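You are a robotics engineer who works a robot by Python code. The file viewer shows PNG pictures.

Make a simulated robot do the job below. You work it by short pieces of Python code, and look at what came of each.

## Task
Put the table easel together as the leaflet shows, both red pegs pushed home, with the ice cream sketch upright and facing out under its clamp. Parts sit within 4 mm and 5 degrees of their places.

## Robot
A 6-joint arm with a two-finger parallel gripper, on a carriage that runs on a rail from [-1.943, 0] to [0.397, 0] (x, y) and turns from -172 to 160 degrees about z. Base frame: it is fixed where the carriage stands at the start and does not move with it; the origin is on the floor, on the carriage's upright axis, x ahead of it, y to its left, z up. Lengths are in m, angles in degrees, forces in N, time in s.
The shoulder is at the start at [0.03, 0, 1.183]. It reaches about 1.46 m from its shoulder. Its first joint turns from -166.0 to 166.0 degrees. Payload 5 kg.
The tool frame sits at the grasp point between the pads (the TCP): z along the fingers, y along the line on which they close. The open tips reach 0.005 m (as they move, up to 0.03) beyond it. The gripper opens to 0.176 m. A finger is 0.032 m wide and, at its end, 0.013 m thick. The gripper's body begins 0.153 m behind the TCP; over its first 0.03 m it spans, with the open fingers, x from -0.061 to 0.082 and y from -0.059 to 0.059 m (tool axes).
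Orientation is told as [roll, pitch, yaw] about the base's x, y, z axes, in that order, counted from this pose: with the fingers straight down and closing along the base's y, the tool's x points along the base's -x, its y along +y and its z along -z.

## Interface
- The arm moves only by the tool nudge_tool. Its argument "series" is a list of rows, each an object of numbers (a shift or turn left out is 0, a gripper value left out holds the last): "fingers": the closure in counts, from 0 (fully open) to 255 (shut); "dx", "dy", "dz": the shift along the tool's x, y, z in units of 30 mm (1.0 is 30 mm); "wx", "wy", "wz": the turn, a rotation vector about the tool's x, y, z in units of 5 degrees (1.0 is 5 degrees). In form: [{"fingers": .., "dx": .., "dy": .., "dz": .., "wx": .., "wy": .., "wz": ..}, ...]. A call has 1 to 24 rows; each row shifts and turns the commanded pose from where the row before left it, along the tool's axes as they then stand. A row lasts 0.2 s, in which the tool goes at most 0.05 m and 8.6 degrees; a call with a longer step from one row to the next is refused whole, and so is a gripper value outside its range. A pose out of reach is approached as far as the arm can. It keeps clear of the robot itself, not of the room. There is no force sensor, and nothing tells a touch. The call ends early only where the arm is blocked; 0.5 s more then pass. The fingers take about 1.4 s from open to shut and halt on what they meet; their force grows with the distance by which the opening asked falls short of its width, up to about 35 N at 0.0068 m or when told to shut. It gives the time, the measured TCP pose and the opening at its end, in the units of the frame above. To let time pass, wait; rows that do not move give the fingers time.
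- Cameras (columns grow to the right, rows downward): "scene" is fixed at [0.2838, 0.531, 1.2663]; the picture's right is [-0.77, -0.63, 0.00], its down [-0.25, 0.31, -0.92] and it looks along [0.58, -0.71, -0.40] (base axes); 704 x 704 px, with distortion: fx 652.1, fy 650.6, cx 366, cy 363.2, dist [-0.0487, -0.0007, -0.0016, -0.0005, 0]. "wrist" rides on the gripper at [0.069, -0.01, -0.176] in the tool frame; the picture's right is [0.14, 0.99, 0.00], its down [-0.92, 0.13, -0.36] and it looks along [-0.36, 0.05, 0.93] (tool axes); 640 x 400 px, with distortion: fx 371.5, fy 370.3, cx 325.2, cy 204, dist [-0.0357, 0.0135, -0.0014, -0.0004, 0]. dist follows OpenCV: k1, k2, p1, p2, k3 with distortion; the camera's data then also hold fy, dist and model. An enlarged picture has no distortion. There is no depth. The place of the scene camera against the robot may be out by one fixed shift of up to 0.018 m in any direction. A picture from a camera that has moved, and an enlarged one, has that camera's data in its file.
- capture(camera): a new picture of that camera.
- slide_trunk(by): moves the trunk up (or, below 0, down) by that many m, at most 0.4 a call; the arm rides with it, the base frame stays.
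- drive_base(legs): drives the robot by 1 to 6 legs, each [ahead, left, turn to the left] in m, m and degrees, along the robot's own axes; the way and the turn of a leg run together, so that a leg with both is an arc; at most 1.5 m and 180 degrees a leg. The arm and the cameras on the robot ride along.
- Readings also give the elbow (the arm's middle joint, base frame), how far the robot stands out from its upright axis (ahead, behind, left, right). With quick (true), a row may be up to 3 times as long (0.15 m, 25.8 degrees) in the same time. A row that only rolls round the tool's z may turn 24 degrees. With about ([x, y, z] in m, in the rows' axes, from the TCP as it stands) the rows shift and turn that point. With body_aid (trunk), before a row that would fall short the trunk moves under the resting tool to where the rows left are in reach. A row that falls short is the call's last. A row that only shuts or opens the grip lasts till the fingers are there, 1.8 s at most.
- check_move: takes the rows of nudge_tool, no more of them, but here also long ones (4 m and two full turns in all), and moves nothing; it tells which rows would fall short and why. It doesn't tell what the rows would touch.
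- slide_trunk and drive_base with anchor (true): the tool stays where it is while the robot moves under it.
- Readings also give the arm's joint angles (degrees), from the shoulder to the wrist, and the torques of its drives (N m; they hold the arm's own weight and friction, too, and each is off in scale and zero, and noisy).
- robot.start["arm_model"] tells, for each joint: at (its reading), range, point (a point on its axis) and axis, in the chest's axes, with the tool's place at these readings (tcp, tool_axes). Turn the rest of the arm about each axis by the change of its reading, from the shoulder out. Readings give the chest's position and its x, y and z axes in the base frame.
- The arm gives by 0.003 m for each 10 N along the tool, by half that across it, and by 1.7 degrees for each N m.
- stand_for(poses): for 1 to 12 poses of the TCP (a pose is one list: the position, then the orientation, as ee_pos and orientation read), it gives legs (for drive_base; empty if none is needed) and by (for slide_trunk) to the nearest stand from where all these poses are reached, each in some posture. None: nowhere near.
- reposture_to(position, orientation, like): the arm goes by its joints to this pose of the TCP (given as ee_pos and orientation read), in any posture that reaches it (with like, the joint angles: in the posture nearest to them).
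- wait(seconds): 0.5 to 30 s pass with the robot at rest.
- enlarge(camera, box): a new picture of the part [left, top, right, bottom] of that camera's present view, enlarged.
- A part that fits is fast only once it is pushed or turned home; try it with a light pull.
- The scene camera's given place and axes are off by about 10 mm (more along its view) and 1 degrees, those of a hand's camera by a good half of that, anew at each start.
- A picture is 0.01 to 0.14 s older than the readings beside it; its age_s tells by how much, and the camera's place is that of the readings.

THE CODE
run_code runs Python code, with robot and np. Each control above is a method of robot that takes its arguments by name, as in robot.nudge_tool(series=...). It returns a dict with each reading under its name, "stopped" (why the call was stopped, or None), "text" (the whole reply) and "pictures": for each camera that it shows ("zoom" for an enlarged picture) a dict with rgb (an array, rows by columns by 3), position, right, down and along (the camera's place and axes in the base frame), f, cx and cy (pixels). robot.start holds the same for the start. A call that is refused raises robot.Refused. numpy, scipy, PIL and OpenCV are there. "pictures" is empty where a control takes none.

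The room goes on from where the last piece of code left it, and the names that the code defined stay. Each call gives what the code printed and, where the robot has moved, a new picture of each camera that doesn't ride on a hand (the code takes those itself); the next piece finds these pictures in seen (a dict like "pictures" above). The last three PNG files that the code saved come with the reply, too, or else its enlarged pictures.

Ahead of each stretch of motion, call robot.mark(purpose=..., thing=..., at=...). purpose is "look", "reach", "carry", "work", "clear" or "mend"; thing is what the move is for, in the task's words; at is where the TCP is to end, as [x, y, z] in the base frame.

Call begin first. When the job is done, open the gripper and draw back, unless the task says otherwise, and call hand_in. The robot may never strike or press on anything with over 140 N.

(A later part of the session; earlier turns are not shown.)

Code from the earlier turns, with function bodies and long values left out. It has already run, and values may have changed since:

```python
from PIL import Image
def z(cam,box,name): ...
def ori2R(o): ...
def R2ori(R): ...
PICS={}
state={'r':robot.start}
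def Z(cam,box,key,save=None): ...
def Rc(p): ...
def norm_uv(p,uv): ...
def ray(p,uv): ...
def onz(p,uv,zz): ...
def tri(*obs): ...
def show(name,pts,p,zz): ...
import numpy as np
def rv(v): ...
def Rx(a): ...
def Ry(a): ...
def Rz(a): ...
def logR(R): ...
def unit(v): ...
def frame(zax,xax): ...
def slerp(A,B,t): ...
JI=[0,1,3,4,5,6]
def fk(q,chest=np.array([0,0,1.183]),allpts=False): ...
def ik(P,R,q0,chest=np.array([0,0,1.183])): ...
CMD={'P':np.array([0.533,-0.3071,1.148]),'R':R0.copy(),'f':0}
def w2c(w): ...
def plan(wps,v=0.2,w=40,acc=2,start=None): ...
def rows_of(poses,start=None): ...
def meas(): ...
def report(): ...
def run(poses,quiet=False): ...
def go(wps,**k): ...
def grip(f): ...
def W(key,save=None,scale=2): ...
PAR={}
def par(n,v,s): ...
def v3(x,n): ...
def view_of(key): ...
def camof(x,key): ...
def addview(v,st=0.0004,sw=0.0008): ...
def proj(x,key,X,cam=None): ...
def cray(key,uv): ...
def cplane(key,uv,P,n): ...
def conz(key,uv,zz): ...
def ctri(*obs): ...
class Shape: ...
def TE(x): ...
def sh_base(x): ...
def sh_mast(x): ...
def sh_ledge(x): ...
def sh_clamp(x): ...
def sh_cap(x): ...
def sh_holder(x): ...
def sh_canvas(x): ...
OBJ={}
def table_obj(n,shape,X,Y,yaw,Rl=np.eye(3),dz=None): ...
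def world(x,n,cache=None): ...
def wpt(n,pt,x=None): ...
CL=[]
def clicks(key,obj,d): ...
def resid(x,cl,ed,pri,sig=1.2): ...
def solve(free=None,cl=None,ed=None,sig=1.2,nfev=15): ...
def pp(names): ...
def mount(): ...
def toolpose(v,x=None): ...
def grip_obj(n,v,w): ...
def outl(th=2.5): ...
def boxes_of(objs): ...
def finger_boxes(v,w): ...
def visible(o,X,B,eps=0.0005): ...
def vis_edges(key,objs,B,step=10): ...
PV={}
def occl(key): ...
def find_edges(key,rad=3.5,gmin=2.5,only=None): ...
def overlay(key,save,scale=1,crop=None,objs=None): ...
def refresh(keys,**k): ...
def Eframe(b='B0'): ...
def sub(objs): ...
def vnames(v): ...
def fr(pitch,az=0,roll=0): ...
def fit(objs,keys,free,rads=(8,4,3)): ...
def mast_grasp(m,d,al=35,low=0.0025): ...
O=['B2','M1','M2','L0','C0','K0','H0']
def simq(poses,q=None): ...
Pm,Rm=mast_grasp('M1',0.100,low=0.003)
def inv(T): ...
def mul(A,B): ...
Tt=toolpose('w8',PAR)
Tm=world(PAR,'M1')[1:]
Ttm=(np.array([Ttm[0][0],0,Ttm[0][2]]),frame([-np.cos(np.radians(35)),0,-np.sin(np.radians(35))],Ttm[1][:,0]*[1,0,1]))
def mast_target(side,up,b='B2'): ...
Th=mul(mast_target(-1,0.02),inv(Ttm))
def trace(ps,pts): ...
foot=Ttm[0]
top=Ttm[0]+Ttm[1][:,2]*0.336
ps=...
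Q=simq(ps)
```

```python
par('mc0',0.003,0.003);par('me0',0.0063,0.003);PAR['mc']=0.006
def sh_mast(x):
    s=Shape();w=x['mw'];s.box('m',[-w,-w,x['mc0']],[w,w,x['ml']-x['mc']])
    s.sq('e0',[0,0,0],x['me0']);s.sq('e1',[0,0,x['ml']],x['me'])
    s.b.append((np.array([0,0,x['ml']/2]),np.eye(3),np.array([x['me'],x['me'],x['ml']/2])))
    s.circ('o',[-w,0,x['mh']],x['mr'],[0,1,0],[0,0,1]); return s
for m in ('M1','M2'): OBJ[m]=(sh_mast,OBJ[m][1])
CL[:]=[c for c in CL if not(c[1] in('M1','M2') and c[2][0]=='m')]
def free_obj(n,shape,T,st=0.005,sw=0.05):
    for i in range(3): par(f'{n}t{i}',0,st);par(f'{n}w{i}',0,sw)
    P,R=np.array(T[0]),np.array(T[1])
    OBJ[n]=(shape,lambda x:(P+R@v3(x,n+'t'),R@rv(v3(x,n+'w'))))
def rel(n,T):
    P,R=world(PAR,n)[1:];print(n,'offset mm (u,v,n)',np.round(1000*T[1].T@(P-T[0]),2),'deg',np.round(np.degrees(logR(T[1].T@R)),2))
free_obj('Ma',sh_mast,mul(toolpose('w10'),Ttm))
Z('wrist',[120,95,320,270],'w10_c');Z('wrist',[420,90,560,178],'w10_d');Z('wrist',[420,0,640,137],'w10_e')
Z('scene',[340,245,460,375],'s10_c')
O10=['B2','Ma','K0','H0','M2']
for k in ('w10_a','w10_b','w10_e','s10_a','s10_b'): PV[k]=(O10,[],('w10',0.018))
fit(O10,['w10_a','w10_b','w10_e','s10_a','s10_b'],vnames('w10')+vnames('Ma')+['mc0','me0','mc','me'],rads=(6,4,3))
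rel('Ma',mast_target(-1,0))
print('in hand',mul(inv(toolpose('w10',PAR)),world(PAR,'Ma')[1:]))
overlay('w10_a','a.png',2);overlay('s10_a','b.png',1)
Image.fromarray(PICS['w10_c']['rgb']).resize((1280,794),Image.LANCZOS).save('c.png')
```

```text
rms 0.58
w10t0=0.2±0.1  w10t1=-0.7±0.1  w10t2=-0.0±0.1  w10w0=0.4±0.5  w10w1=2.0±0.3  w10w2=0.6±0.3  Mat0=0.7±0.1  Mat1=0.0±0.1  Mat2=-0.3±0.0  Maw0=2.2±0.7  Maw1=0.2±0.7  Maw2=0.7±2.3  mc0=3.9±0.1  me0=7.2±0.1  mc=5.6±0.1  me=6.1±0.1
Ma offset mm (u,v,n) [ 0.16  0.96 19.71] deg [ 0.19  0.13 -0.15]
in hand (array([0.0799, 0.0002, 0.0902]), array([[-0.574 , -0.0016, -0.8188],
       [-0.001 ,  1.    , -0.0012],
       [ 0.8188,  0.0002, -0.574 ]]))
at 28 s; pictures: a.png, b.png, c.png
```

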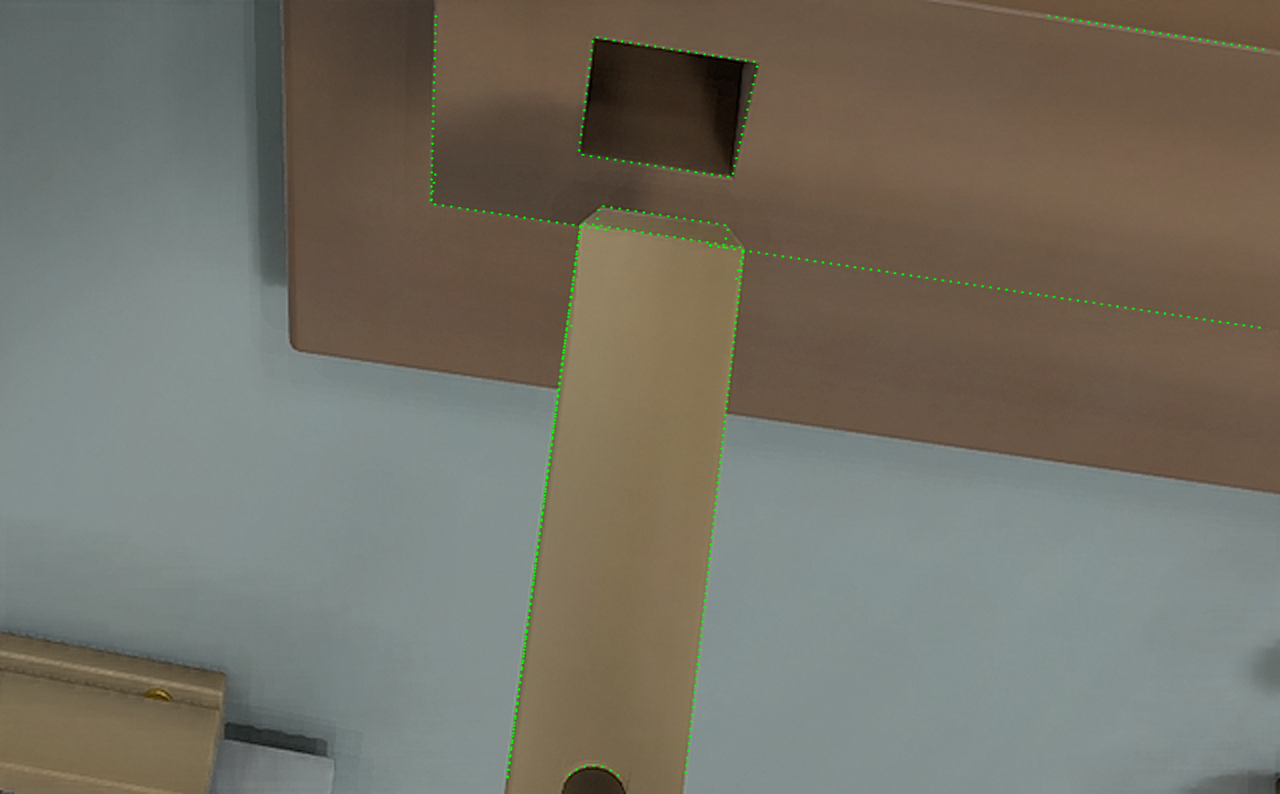

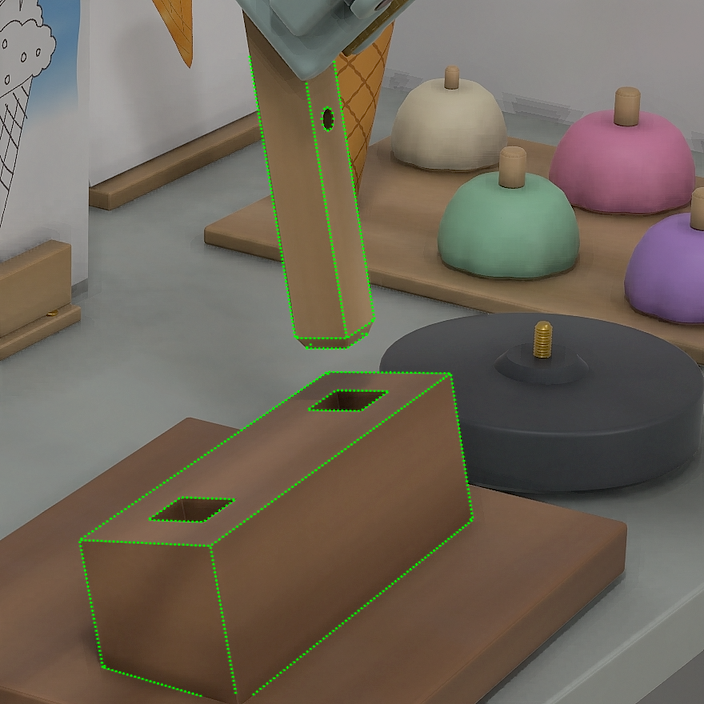

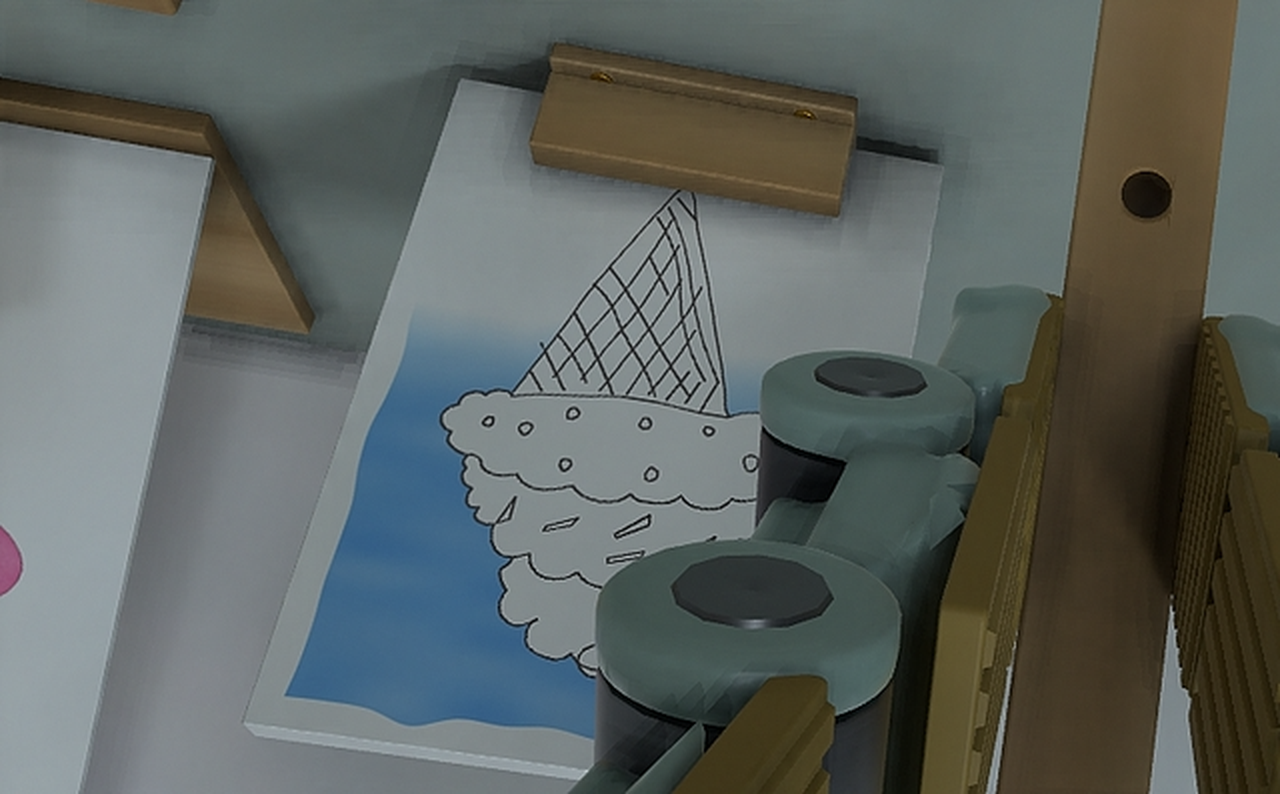

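```python
def cmd_for(obj,T,base=None):
    Tc=(CMD['P'],CMD['R']) if base is None else base
    return mul(mul(T,inv(world(PAR,obj)[1:])),Tc)
Tc0=(CMD['P'].copy(),CMD['R'].copy())
A=cmd_for('Ma',mast_target(-1,0.008));B=cmd_for('Ma',mast_target(-1,-0.030))
r=go([dict(P=A[0],R=A[1],r=0.003,v=0.04),dict(P=B[0],v=0.035)],acc=1)
def look_mast(vw,name,side,Ttm,others=[]):
    W(vw);addview(vw)
    Z('wrist',[230,0,450,137],vw+'_a');Z('wrist',[260,90,420,190],vw+'_b');Z('wrist',[420,0,640,137] if side<0 else [20,0,240,137],vw+'_e')
    sv='s'+vw[1:]
    Z('scene',[390,300,520,430],sv+'_a');Z('scene',[330,130,540,340],sv+'_b')
    free_obj(name,sh_mast,mul(toolpose(vw),Ttm))
    ks=[vw+'_a',vw+'_b',vw+'_e',sv+'_a',sv+'_b']
    for k in ks: PV[k]=(['B2',name],others,(vw,0.018))
    fit(['B2',name],ks,vnames(vw)+vnames(name),rads=(7,4,3))
    rel(name,mast_target(side,0));print('in hand',mul(inv(toolpose(vw,PAR)),world(PAR,name)[1:])[0])
    overlay(vw+'_a','a.png',2);overlay(sv+'_a','b.png',1)
look_mast('w11','Mb',-1,Ttm)
```

```text
t 30.3 ee [ 0.7652 -0.3415  0.9527] ori [0.1, -43.1, 4.3] grip 0.0179 stopped None
  meas-cmd mm [ 1.  -1.5  0.5] deg [0.22 0.11 0.1 ] q [35.2, 32.6, 0.0, 123.2, 112.4, 28.2, -146.2] tau [2.89, -68.68, 0.02, -8.68, 1.59, 0.07, 0.18] chest [0.001, -0.0003, 1.0841]
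rms 0.6
w11t0=-1.0±0.1  w11t1=-0.6±0.2  w11t2=-0.5±0.1  w11w0=0.9±0.6  w11w1=-0.4±0.6  w11w2=-0.1±0.4  Mbt0=-0.4±0.1  Mbt1=-0.5±0.1  Mbt2=-0.8±0.0  Mbw0=-1.8±1.2  Mbw1=-3.3±0.9  Mbw2=1.4±2.5
Mb offset mm (u,v,n) [ -0.02  -0.25 -29.13] deg [ 0.02 -0.23  0.49]
in hand [0.0798 0.0001 0.09  ]
at 30 s; pictures: scene, a.png, b.png
```

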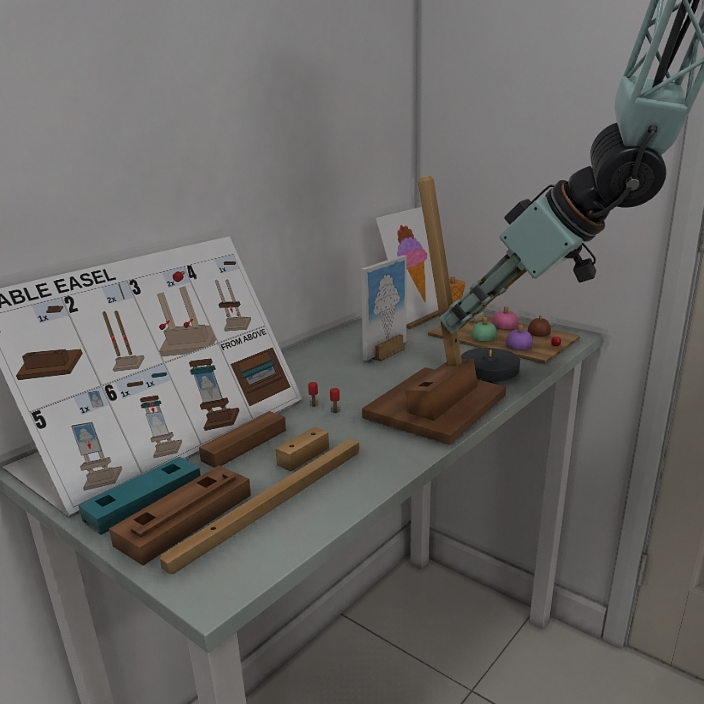

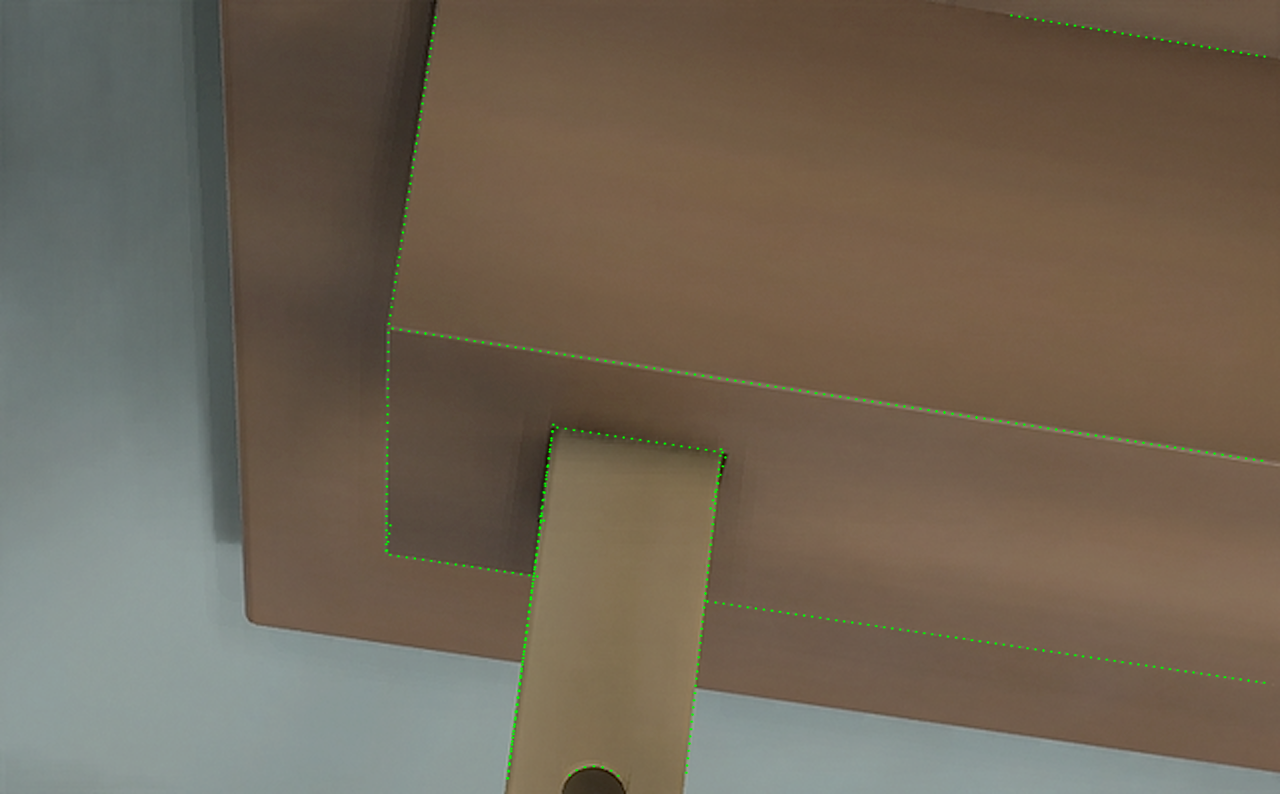

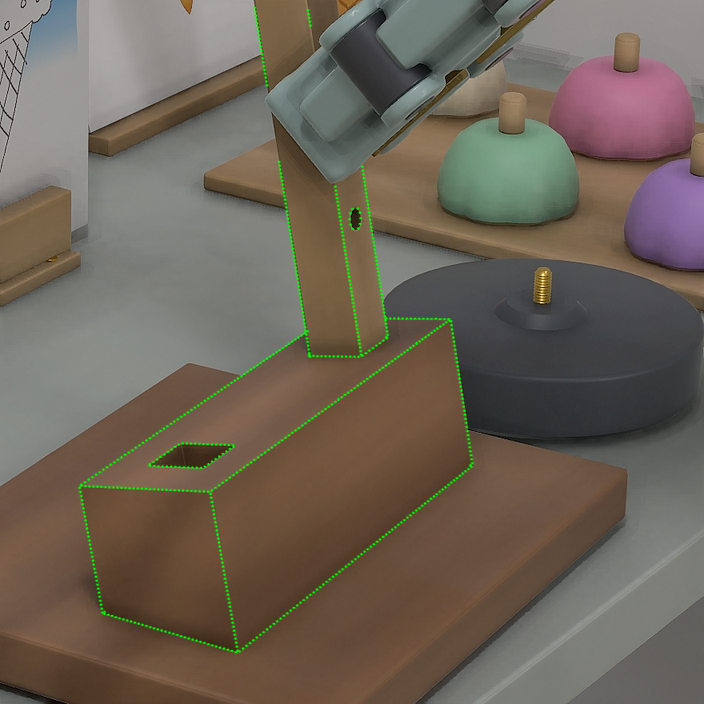

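```python
Pe,Re=Eframe('B2');u,v,n=Re.T
robot.mark(purpose='work',thing='first mast',at=(CMD['P']-n*0.011).tolist())
r=go([dict(P=CMD['P']-n*0.014)],v=0.02,acc=1)
look_mast('w12','Mc',-1,Ttm)
```

```text
t 31.5 ee [ 0.7617 -0.3406  0.9413] ori [-0.4, -43.5, 4.5] grip 0.0179 stopped None
  meas-cmd mm [ 0.4 -0.4  2.8] deg [-0.11 -0.32 -0.04] q [35.3, 33.4, 0.0, 124.1, 116.4, 29.1, -150.6] tau [2.88, -61.39, -0.43, -5.07, 1.02, -0.97, 0.5] chest [0.0006, -0.0002, 1.0842]
rms 0.71
w12t0=-0.1±0.1  w12t1=-0.3±0.2  w12t2=-0.5±0.1  w12w0=0.2±0.6  w12w1=0.1±0.6  w12w2=0.1±0.4  Mct0=-0.2±0.1  Mct1=-0.1±0.1  Mct2=-0.5±0.0  Mcw0=-1.6±1.4  Mcw1=3.0±1.0  Mcw2=3.8±2.5
Mc offset mm (u,v,n) [ -0.32  -0.49 -39.99] deg [-0.32 -0.31  0.35]
in hand [0.0802 0.0001 0.0894]
at 32 s; pictures: scene, a.png, b.png
```

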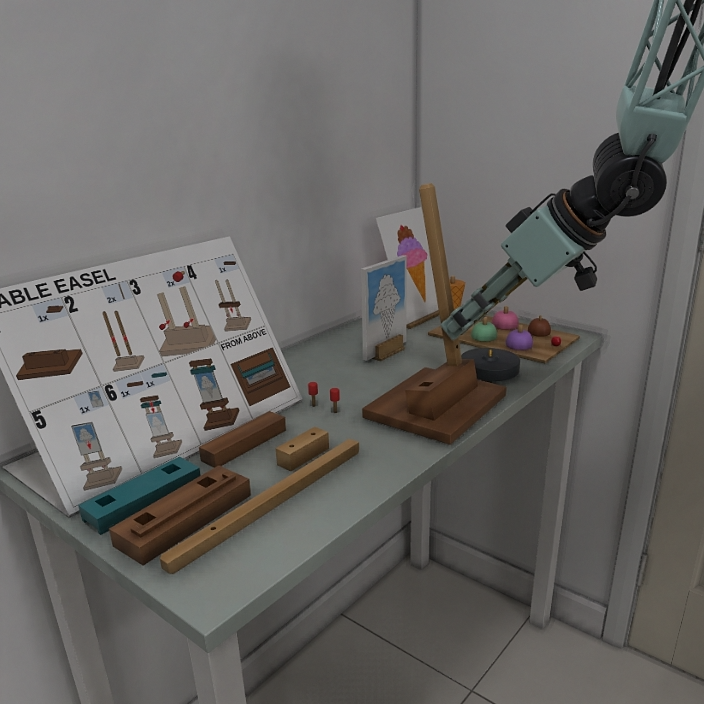

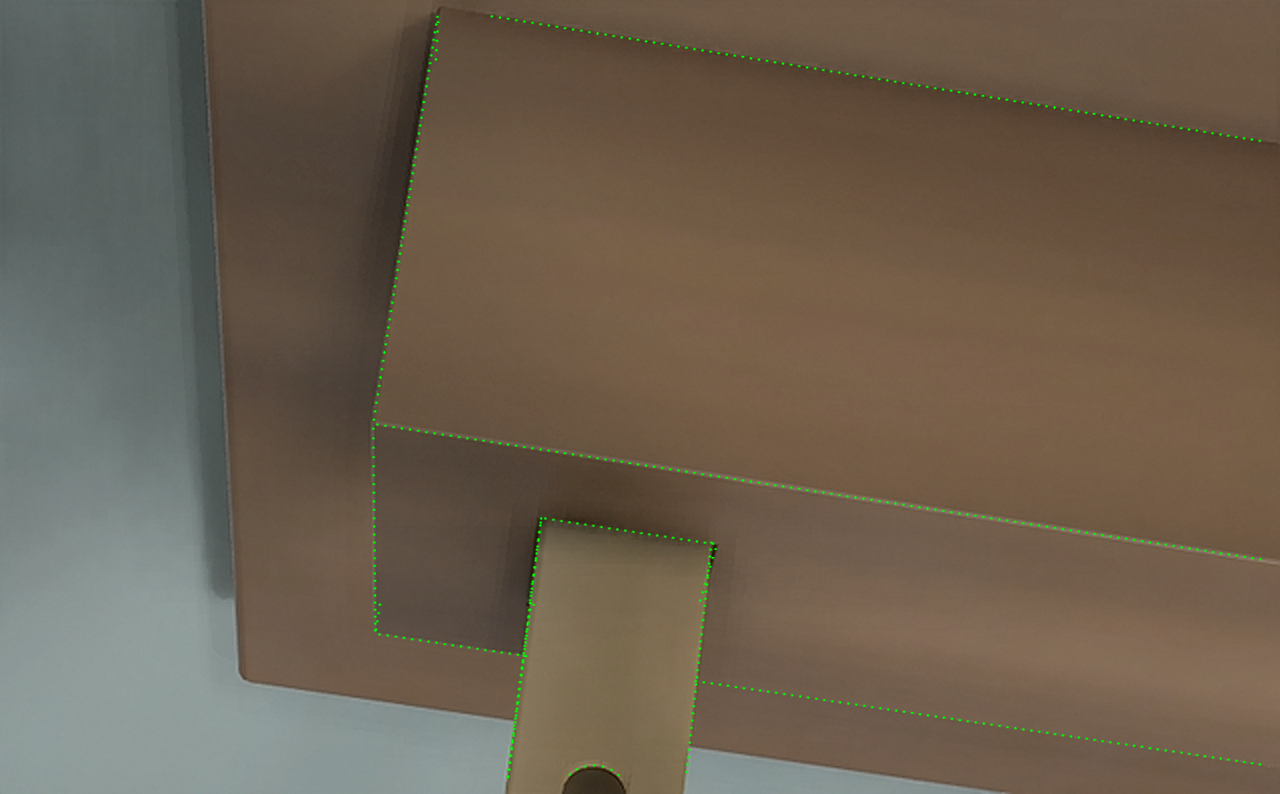

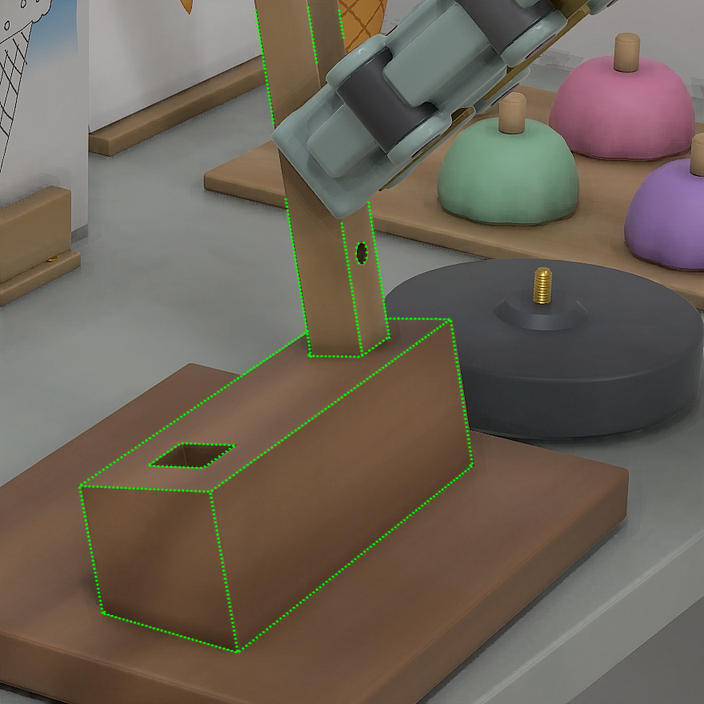

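```python
Ppress=CMD['P'].copy()
r=go([dict(P=CMD['P']+n*0.0052)],v=0.02,acc=0)
look_mast('w13','Md',-1,Ttm)
```

```text
t 32.3 ee [ 0.7616 -0.3412  0.9435] ori [-0.3, -43.3, 4.5] grip 0.0179 stopped None
  meas-cmd mm [-0.8 -1.1 -0.1] deg [-0.06 -0.11  0.03] q [35.3, 33.2, 0.0, 123.9, 115.1, 28.6, -149.3] tau [3.44, -72.62, -0.85, -9.62, 1.17, 0.07, 0.8] chest [0.001, -0.0003, 1.084]
rms 0.87
w13t0=0.6±0.1  w13t1=-0.3±0.2  w13t2=-0.7±0.1  w13w0=-0.4±0.6  w13w1=2.1±0.6  w13w2=-1.7±0.4  Mdt0=0.1±0.1  Mdt1=-0.1±0.1  Mdt2=-0.4±0.1  Mdw0=-4.8±1.4  Mdw1=-1.1±1.0  Mdw2=7.0±2.4
Md offset mm (u,v,n) [ -1.36  -0.48 -38.3 ] deg [-0.47 -0.25  0.64]
in hand [ 0.0805 -0.0001  0.089 ]
at 32 s; pictures: scene, a.png, b.png
```

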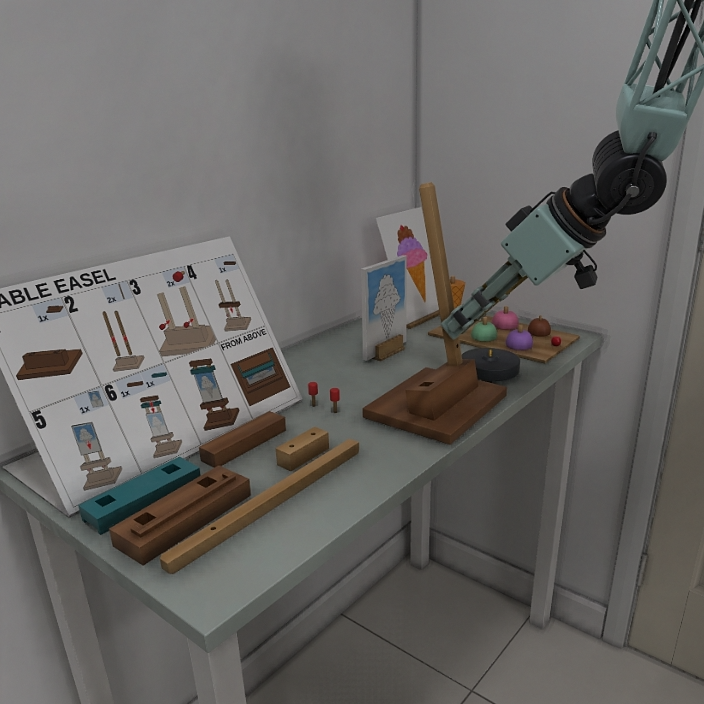

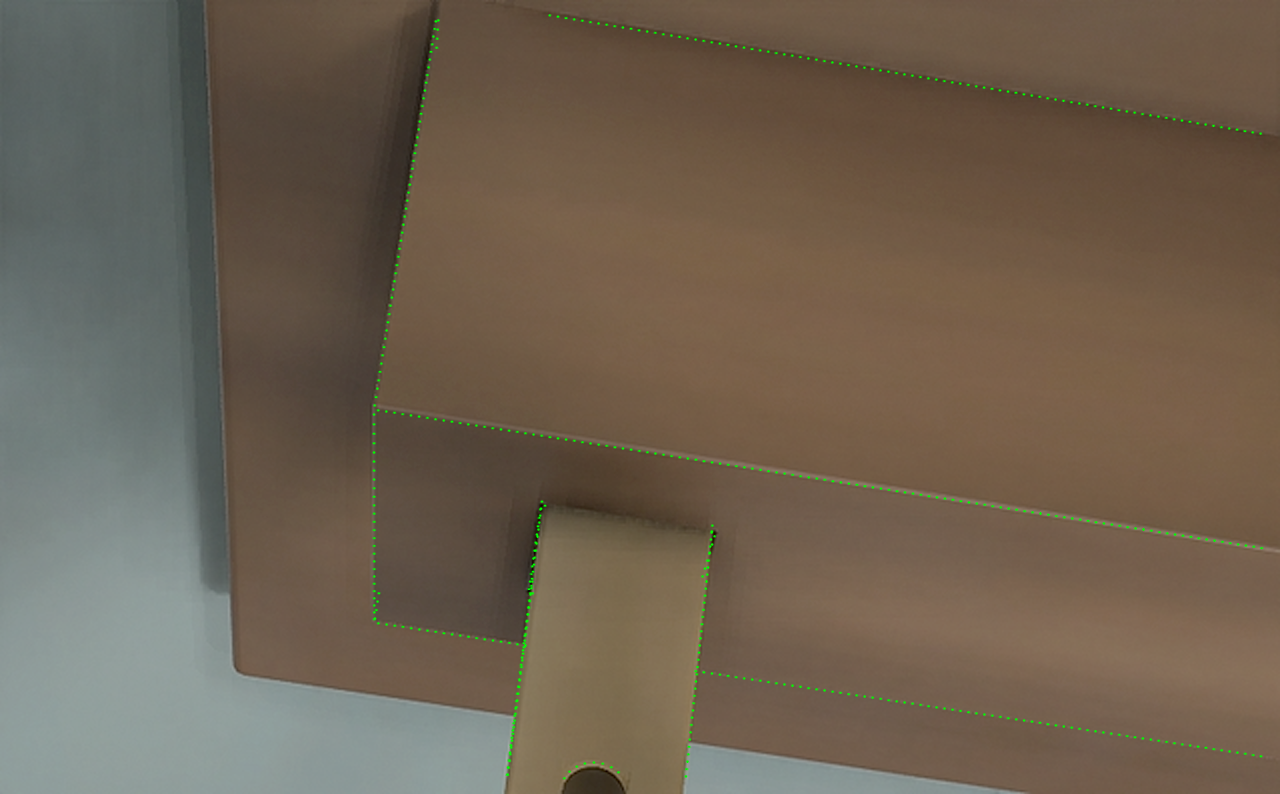

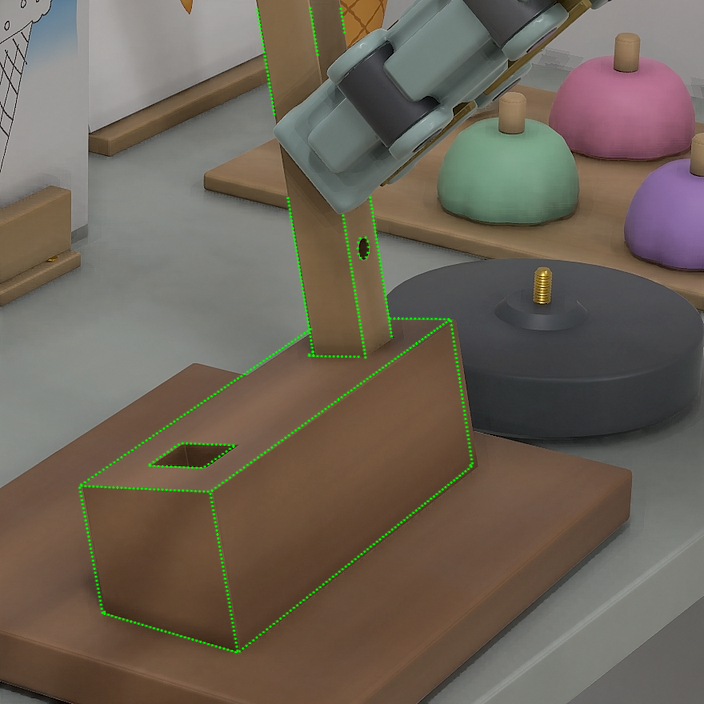

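```python
def look_mast(vw,name,side,Ttm,others=[]):
    W(vw);addview(vw)
    Z('wrist',[230,0,450,137],vw+'_a');Z('wrist',[260,90,420,190],vw+'_b');Z('wrist',[420,0,640,137] if side<0 else [20,0,240,137],vw+'_e')
    sv='s'+vw[1:]
    Z('scene',[390,300,520,430],sv+'_a');Z('scene',[330,130,540,340],sv+'_b')
    free_obj(name,sh_mast,mul(toolpose(vw),Ttm))
    ks=[vw+'_a',vw+'_b',vw+'_e',sv+'_a',sv+'_b']
    for k in ks: PV[k]=(['B3',name],others,(vw,0.018))
    fit(['B3',name],ks,vnames(vw)+vnames(name)+['B3x','B3y','B3a'],rads=(7,4,3))
    rel(name,mast_target(side,0,'B3'));print('in hand',mul(inv(toolpose(vw,PAR)),world(PAR,name)[1:])[0])
    overlay(vw+'_a','a.png',2);overlay(sv+'_a','b.png',1)
table_obj('B3',sh_base,PAR['B2x'],PAR['B2y'],np.degrees(PAR['B2a']))
r=go([dict(P=Ppress-n*0.003+u*0.0005)],v=0.02,acc=1)
look_mast('w14','Me',-1,Ttm)
```

```text
t 33.2 ee [ 0.7622 -0.342   0.9425] ori [-0.2, -43.2, 4.4] grip 0.0179 stopped None
  meas-cmd mm [ 1.  -1.8  7. ] deg [ 0.01 -0.01 -0.  ] q [35.4, 33.4, 0.0, 123.8, 114.9, 28.9, -149.2] tau [2.92, -51.7, -0.36, -2.07, 0.39, -1.92, 0.58] chest [0.0005, -0.0002, 1.0843]
rms 0.62
w14t0=-0.9±0.1  w14t1=-0.5±0.2  w14t2=-1.3±0.1  w14w0=2.1±0.6  w14w1=-0.5±0.6  w14w2=2.2±0.5  Met0=-0.6±0.1  Met1=-0.4±0.1  Met2=-1.9±0.1  Mew0=-0.6±1.4  Mew1=2.0±1.0  Mew2=1.2±2.5  B3x=775.6±0.0  B3y=-290.9±0.1  B3a=63.4±0.6
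Me offset mm (u,v,n) [  0.23  -0.36 -40.07] deg [-0.22 -0.18  0.89]
in hand [0.08   0.     0.0898]
at 33 s; pictures: scene, a.png, b.png
```

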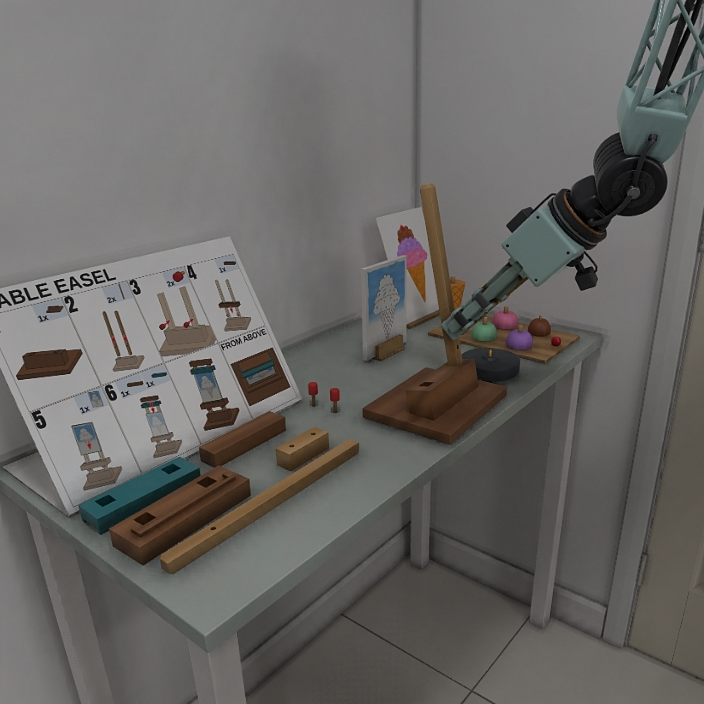

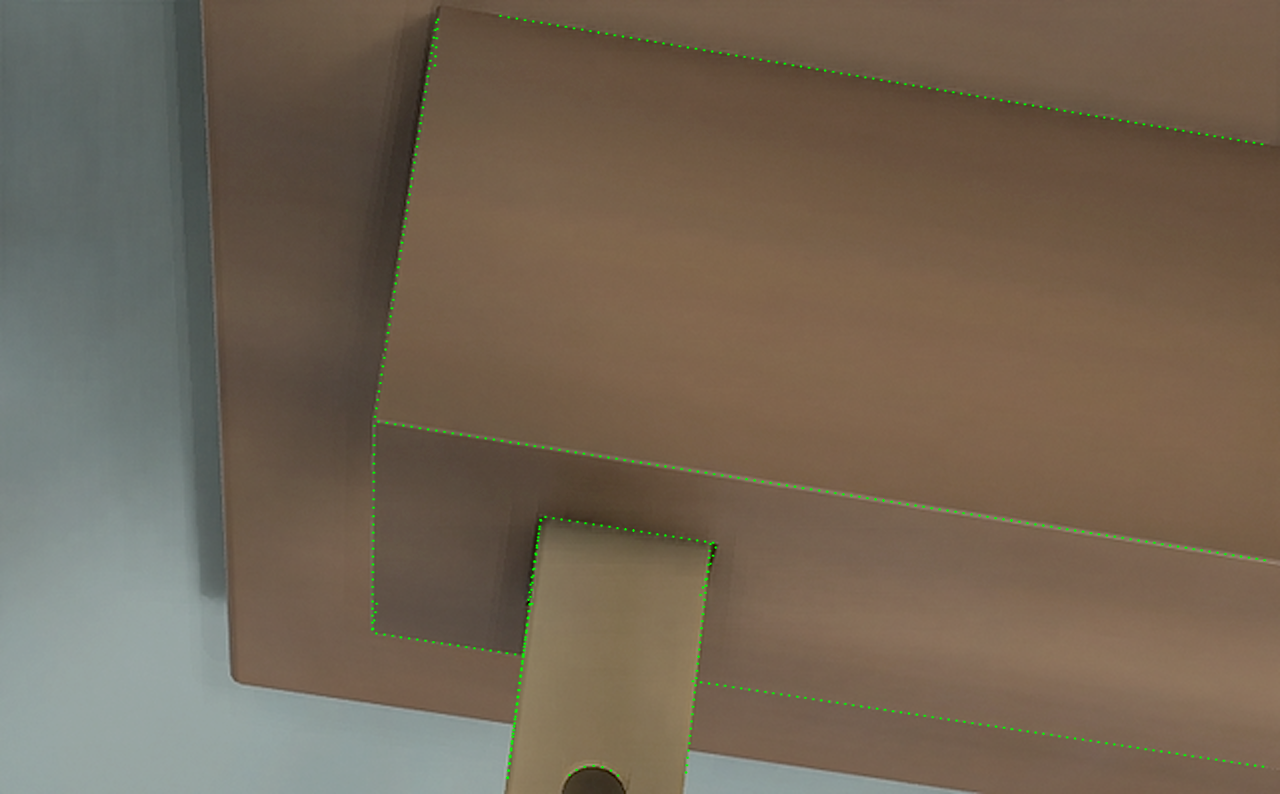

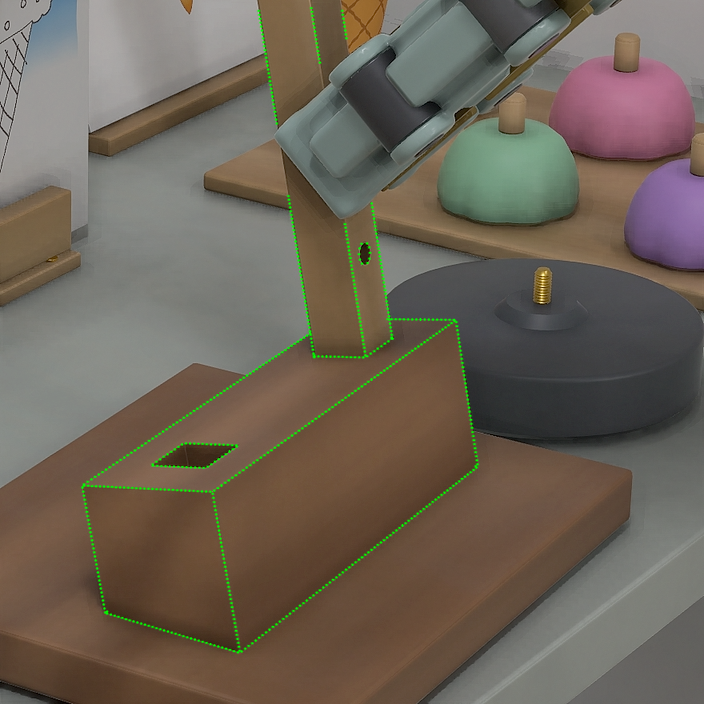

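```python
robot.mark(purpose='clear',thing='first mast',at=(CMD['P']-CMD['R'][:,2]*0.05).tolist())
P1=CMD['P']+n*0.005
r=run([(P1,CMD['R'],255),(P1,CMD['R'],w2c(0.032)),(P1,CMD['R'],w2c(0.032))])
Pm,Rm=mast_grasp('M2',0.100,low=0.003);Pm=Pm-[0.0005,0,0]
ps=plan([dict(P=CMD['P']-CMD['R'][:,2]*0.06,r=0.025,v=0.12),dict(P=Pm+[0,-0.03,0.09],R=Rm,r=0.04,f=w2c(0.026)),dict(P=Pm+[0,-0.008,0.04],v=0.12)],v=0.22,w=38);Q=simq(ps);trace(ps,[np.array([0,0,0.03])])
robot.mark(purpose='reach',thing='second mast',at=Pm.tolist())
r=run(ps)
W('w15','a.png');addview('w15')
Z('wrist',[290,45,490,170],'w15_a');Z('wrist',[370,55,570,180],'w15_b');Z('wrist',[440,200,640,325],'w15_c')
O=['M2','L0','C0','K0','H0']
for k in ('w15_a','w15_b','w15_c'): PV[k]=(O,[],('w15',0.026))
fit(O,['w15_a','w15_b','w15_c'],vnames('w15'));overlay('w15_a','b.png',2)
print(toolpose('w15',PAR)[0]-CMD['P'])
```

```text
t 34.2 ee [ 0.7626 -0.3403  0.9412] ori [0.0, -42.8, 4.4] grip 0.0318 stopped None
  meas-cmd mm [ 0.4 -0.1  0.8] deg [0.12 0.4  0.13] q [35.2, 33.4, 0.0, 123.7, 114.9, 28.5, -148.9] tau [3.21, -71.25, 0.83, -9.81, 0.83, 0.68, 0.9] chest [0.0009, -0.0004, 1.0841]
21 rows; end q [  6.  44.   0. 104.  49.  49.  44.] min [   6.   26.    0.  104.   30.   16. -149.] max [ 37.  44.   0. 126. 115.  51.  46.] max step [ 3.  2.  0.  2. 18.  5. 27.]
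0 [ 0.757 -0.341  0.946] [ 0.777 -0.339  0.924]
3 [ 0.726 -0.313  0.98 ] [ 0.745 -0.311  0.957]
6 [ 0.74  -0.229  0.968] [ 0.753 -0.227  0.942]
9 [ 0.753 -0.145  0.957] [ 0.762 -0.141  0.928]
12 [ 0.767 -0.062  0.945] [ 0.771 -0.053  0.917]
15 [0.78  0.022 0.934] [0.781 0.035 0.907]
18 [0.79  0.096 0.897] [0.79  0.113 0.872]
20 [0.79  0.106 0.875] [0.79  0.123 0.85 ]
t 39.0 ee [0.7894 0.1066 0.8782] ori [-0.3, 35.1, -89.3] grip 0.0261 stopped None
  meas-cmd mm [-1.1  1.   3.3] deg [0.1  0.25 0.11] q [6.5, 43.5, 0.0, 104.4, 48.9, 49.3, 44.4] tau [2.65, -86.09, -0.32, -10.45, 1.44, 0.3, 0.79] chest [0.0009, -0.0003, 1.0841]
rms 0.52
w15t0=-0.1±0.1  w15t1=-0.8±0.1  w15t2=0.4±0.1  w15w0=0.0±0.5  w15w1=-1.0±0.5  w15w2=1.3±0.2
[-0.0016  0.0002  0.002 ]
at 39 s; pictures: scene, a.png, b.png
```

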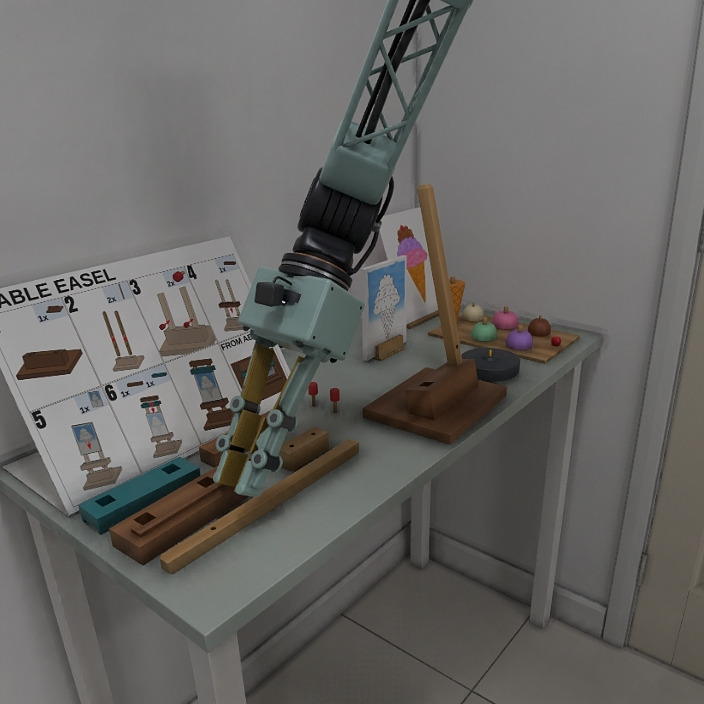

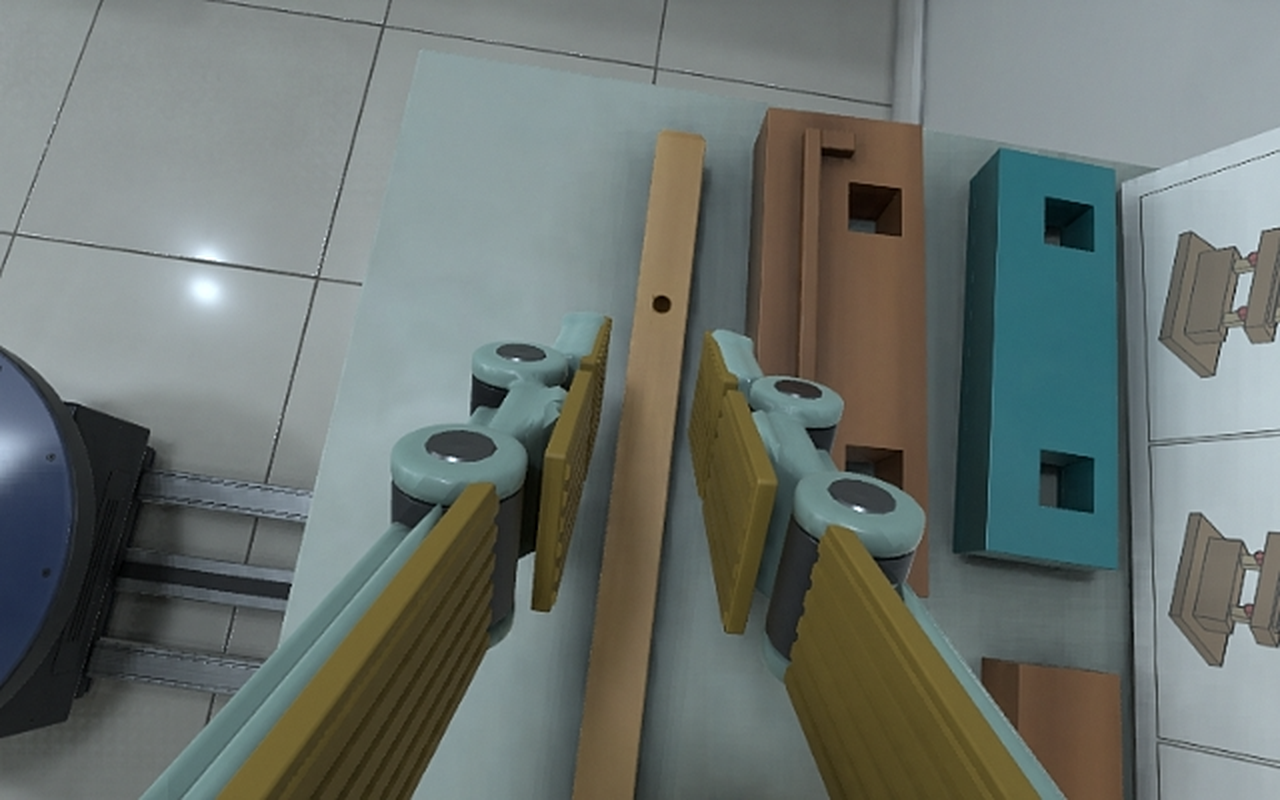

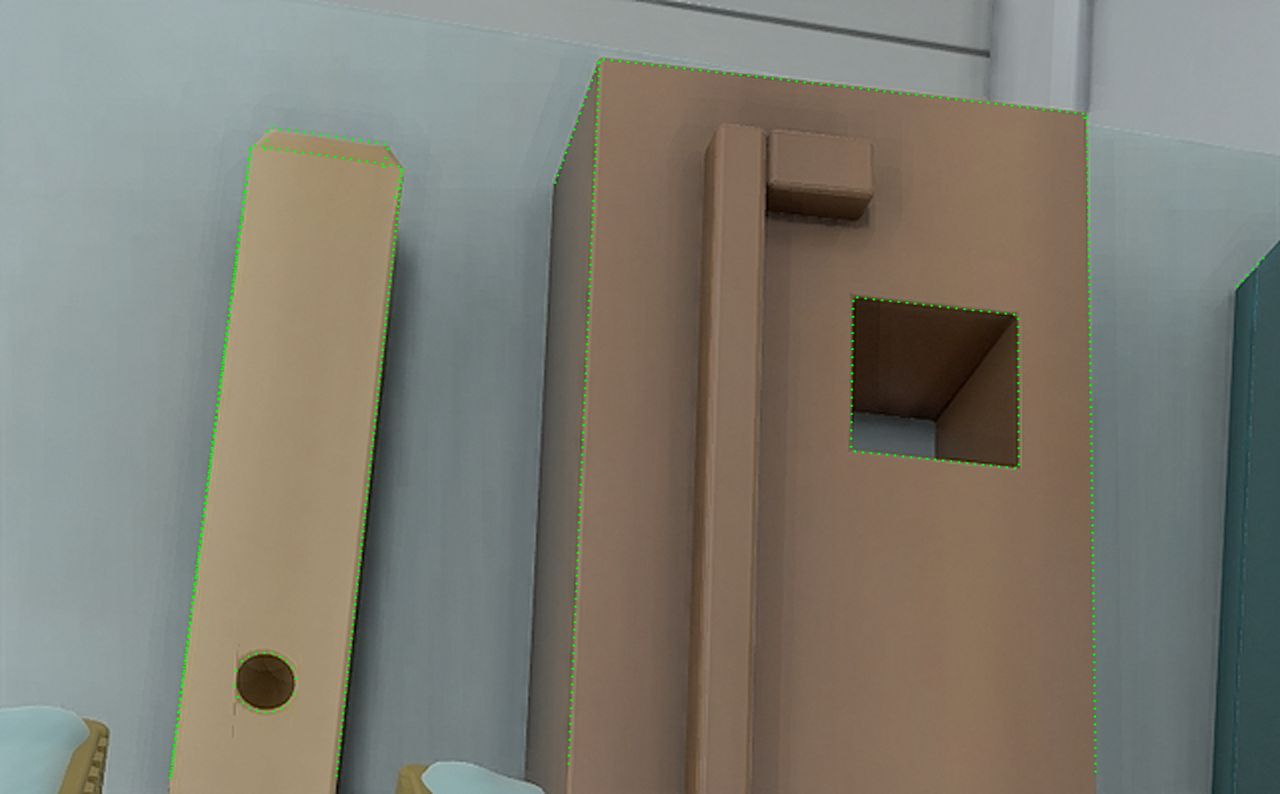

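```python
Pm,Rm=mast_grasp('M2',0.100,low=0.003);Pm=Pm+[0.0008,0,-0.0006]
r=go([dict(P=Pm,R=Rm)],v=0.07)
W('w16','a.png');addview('w16')
Z('wrist',[290,25,490,150],'w16_a');Z('wrist',[380,30,580,155],'w16_b');Z('wrist',[440,220,640,345],'w16_c')
for k in ('w16_a','w16_b','w16_c'): PV[k]=(O,[],('w16',0.026))
fit(O,['w16_a','w16_b','w16_c'],vnames('w16'))
Tt=toolpose('w16',PAR);print(mul(inv(Tt),world(PAR,'M2')[1:]))
Z('scene',[160,420,320,570],'s16_a','b.png');
```

```text
t 40.5 ee [0.7913 0.1131 0.8359] ori [-0.2, 35.2, -89.4] grip 0.0261 stopped None
  meas-cmd mm [-0.5 -0.5  1.6] deg [ 0.2   0.17 -0.05] q [5.9, 46.5, 0.0, 104.6, 51.5, 46.9, 41.3] tau [2.34, -85.7, 0.62, -9.25, 1.37, 0.25, 0.8] chest [0.0008, -0.0003, 1.0841]
rms 0.59
w16t0=0.7±0.1  w16t1=-0.6±0.1  w16t2=0.3±0.1  w16w0=1.5±0.4  w16w1=-1.9±0.4  w16w2=0.7±0.2
(array([ 0.0794, -0.0003,  0.091 ]), array([[-0.5756,  0.0045, -0.8177],
       [ 0.0027,  1.    ,  0.0036],
       [ 0.8177, -0.0001, -0.5756]]))
at 40 s; pictures: scene, a.png, b.png
```

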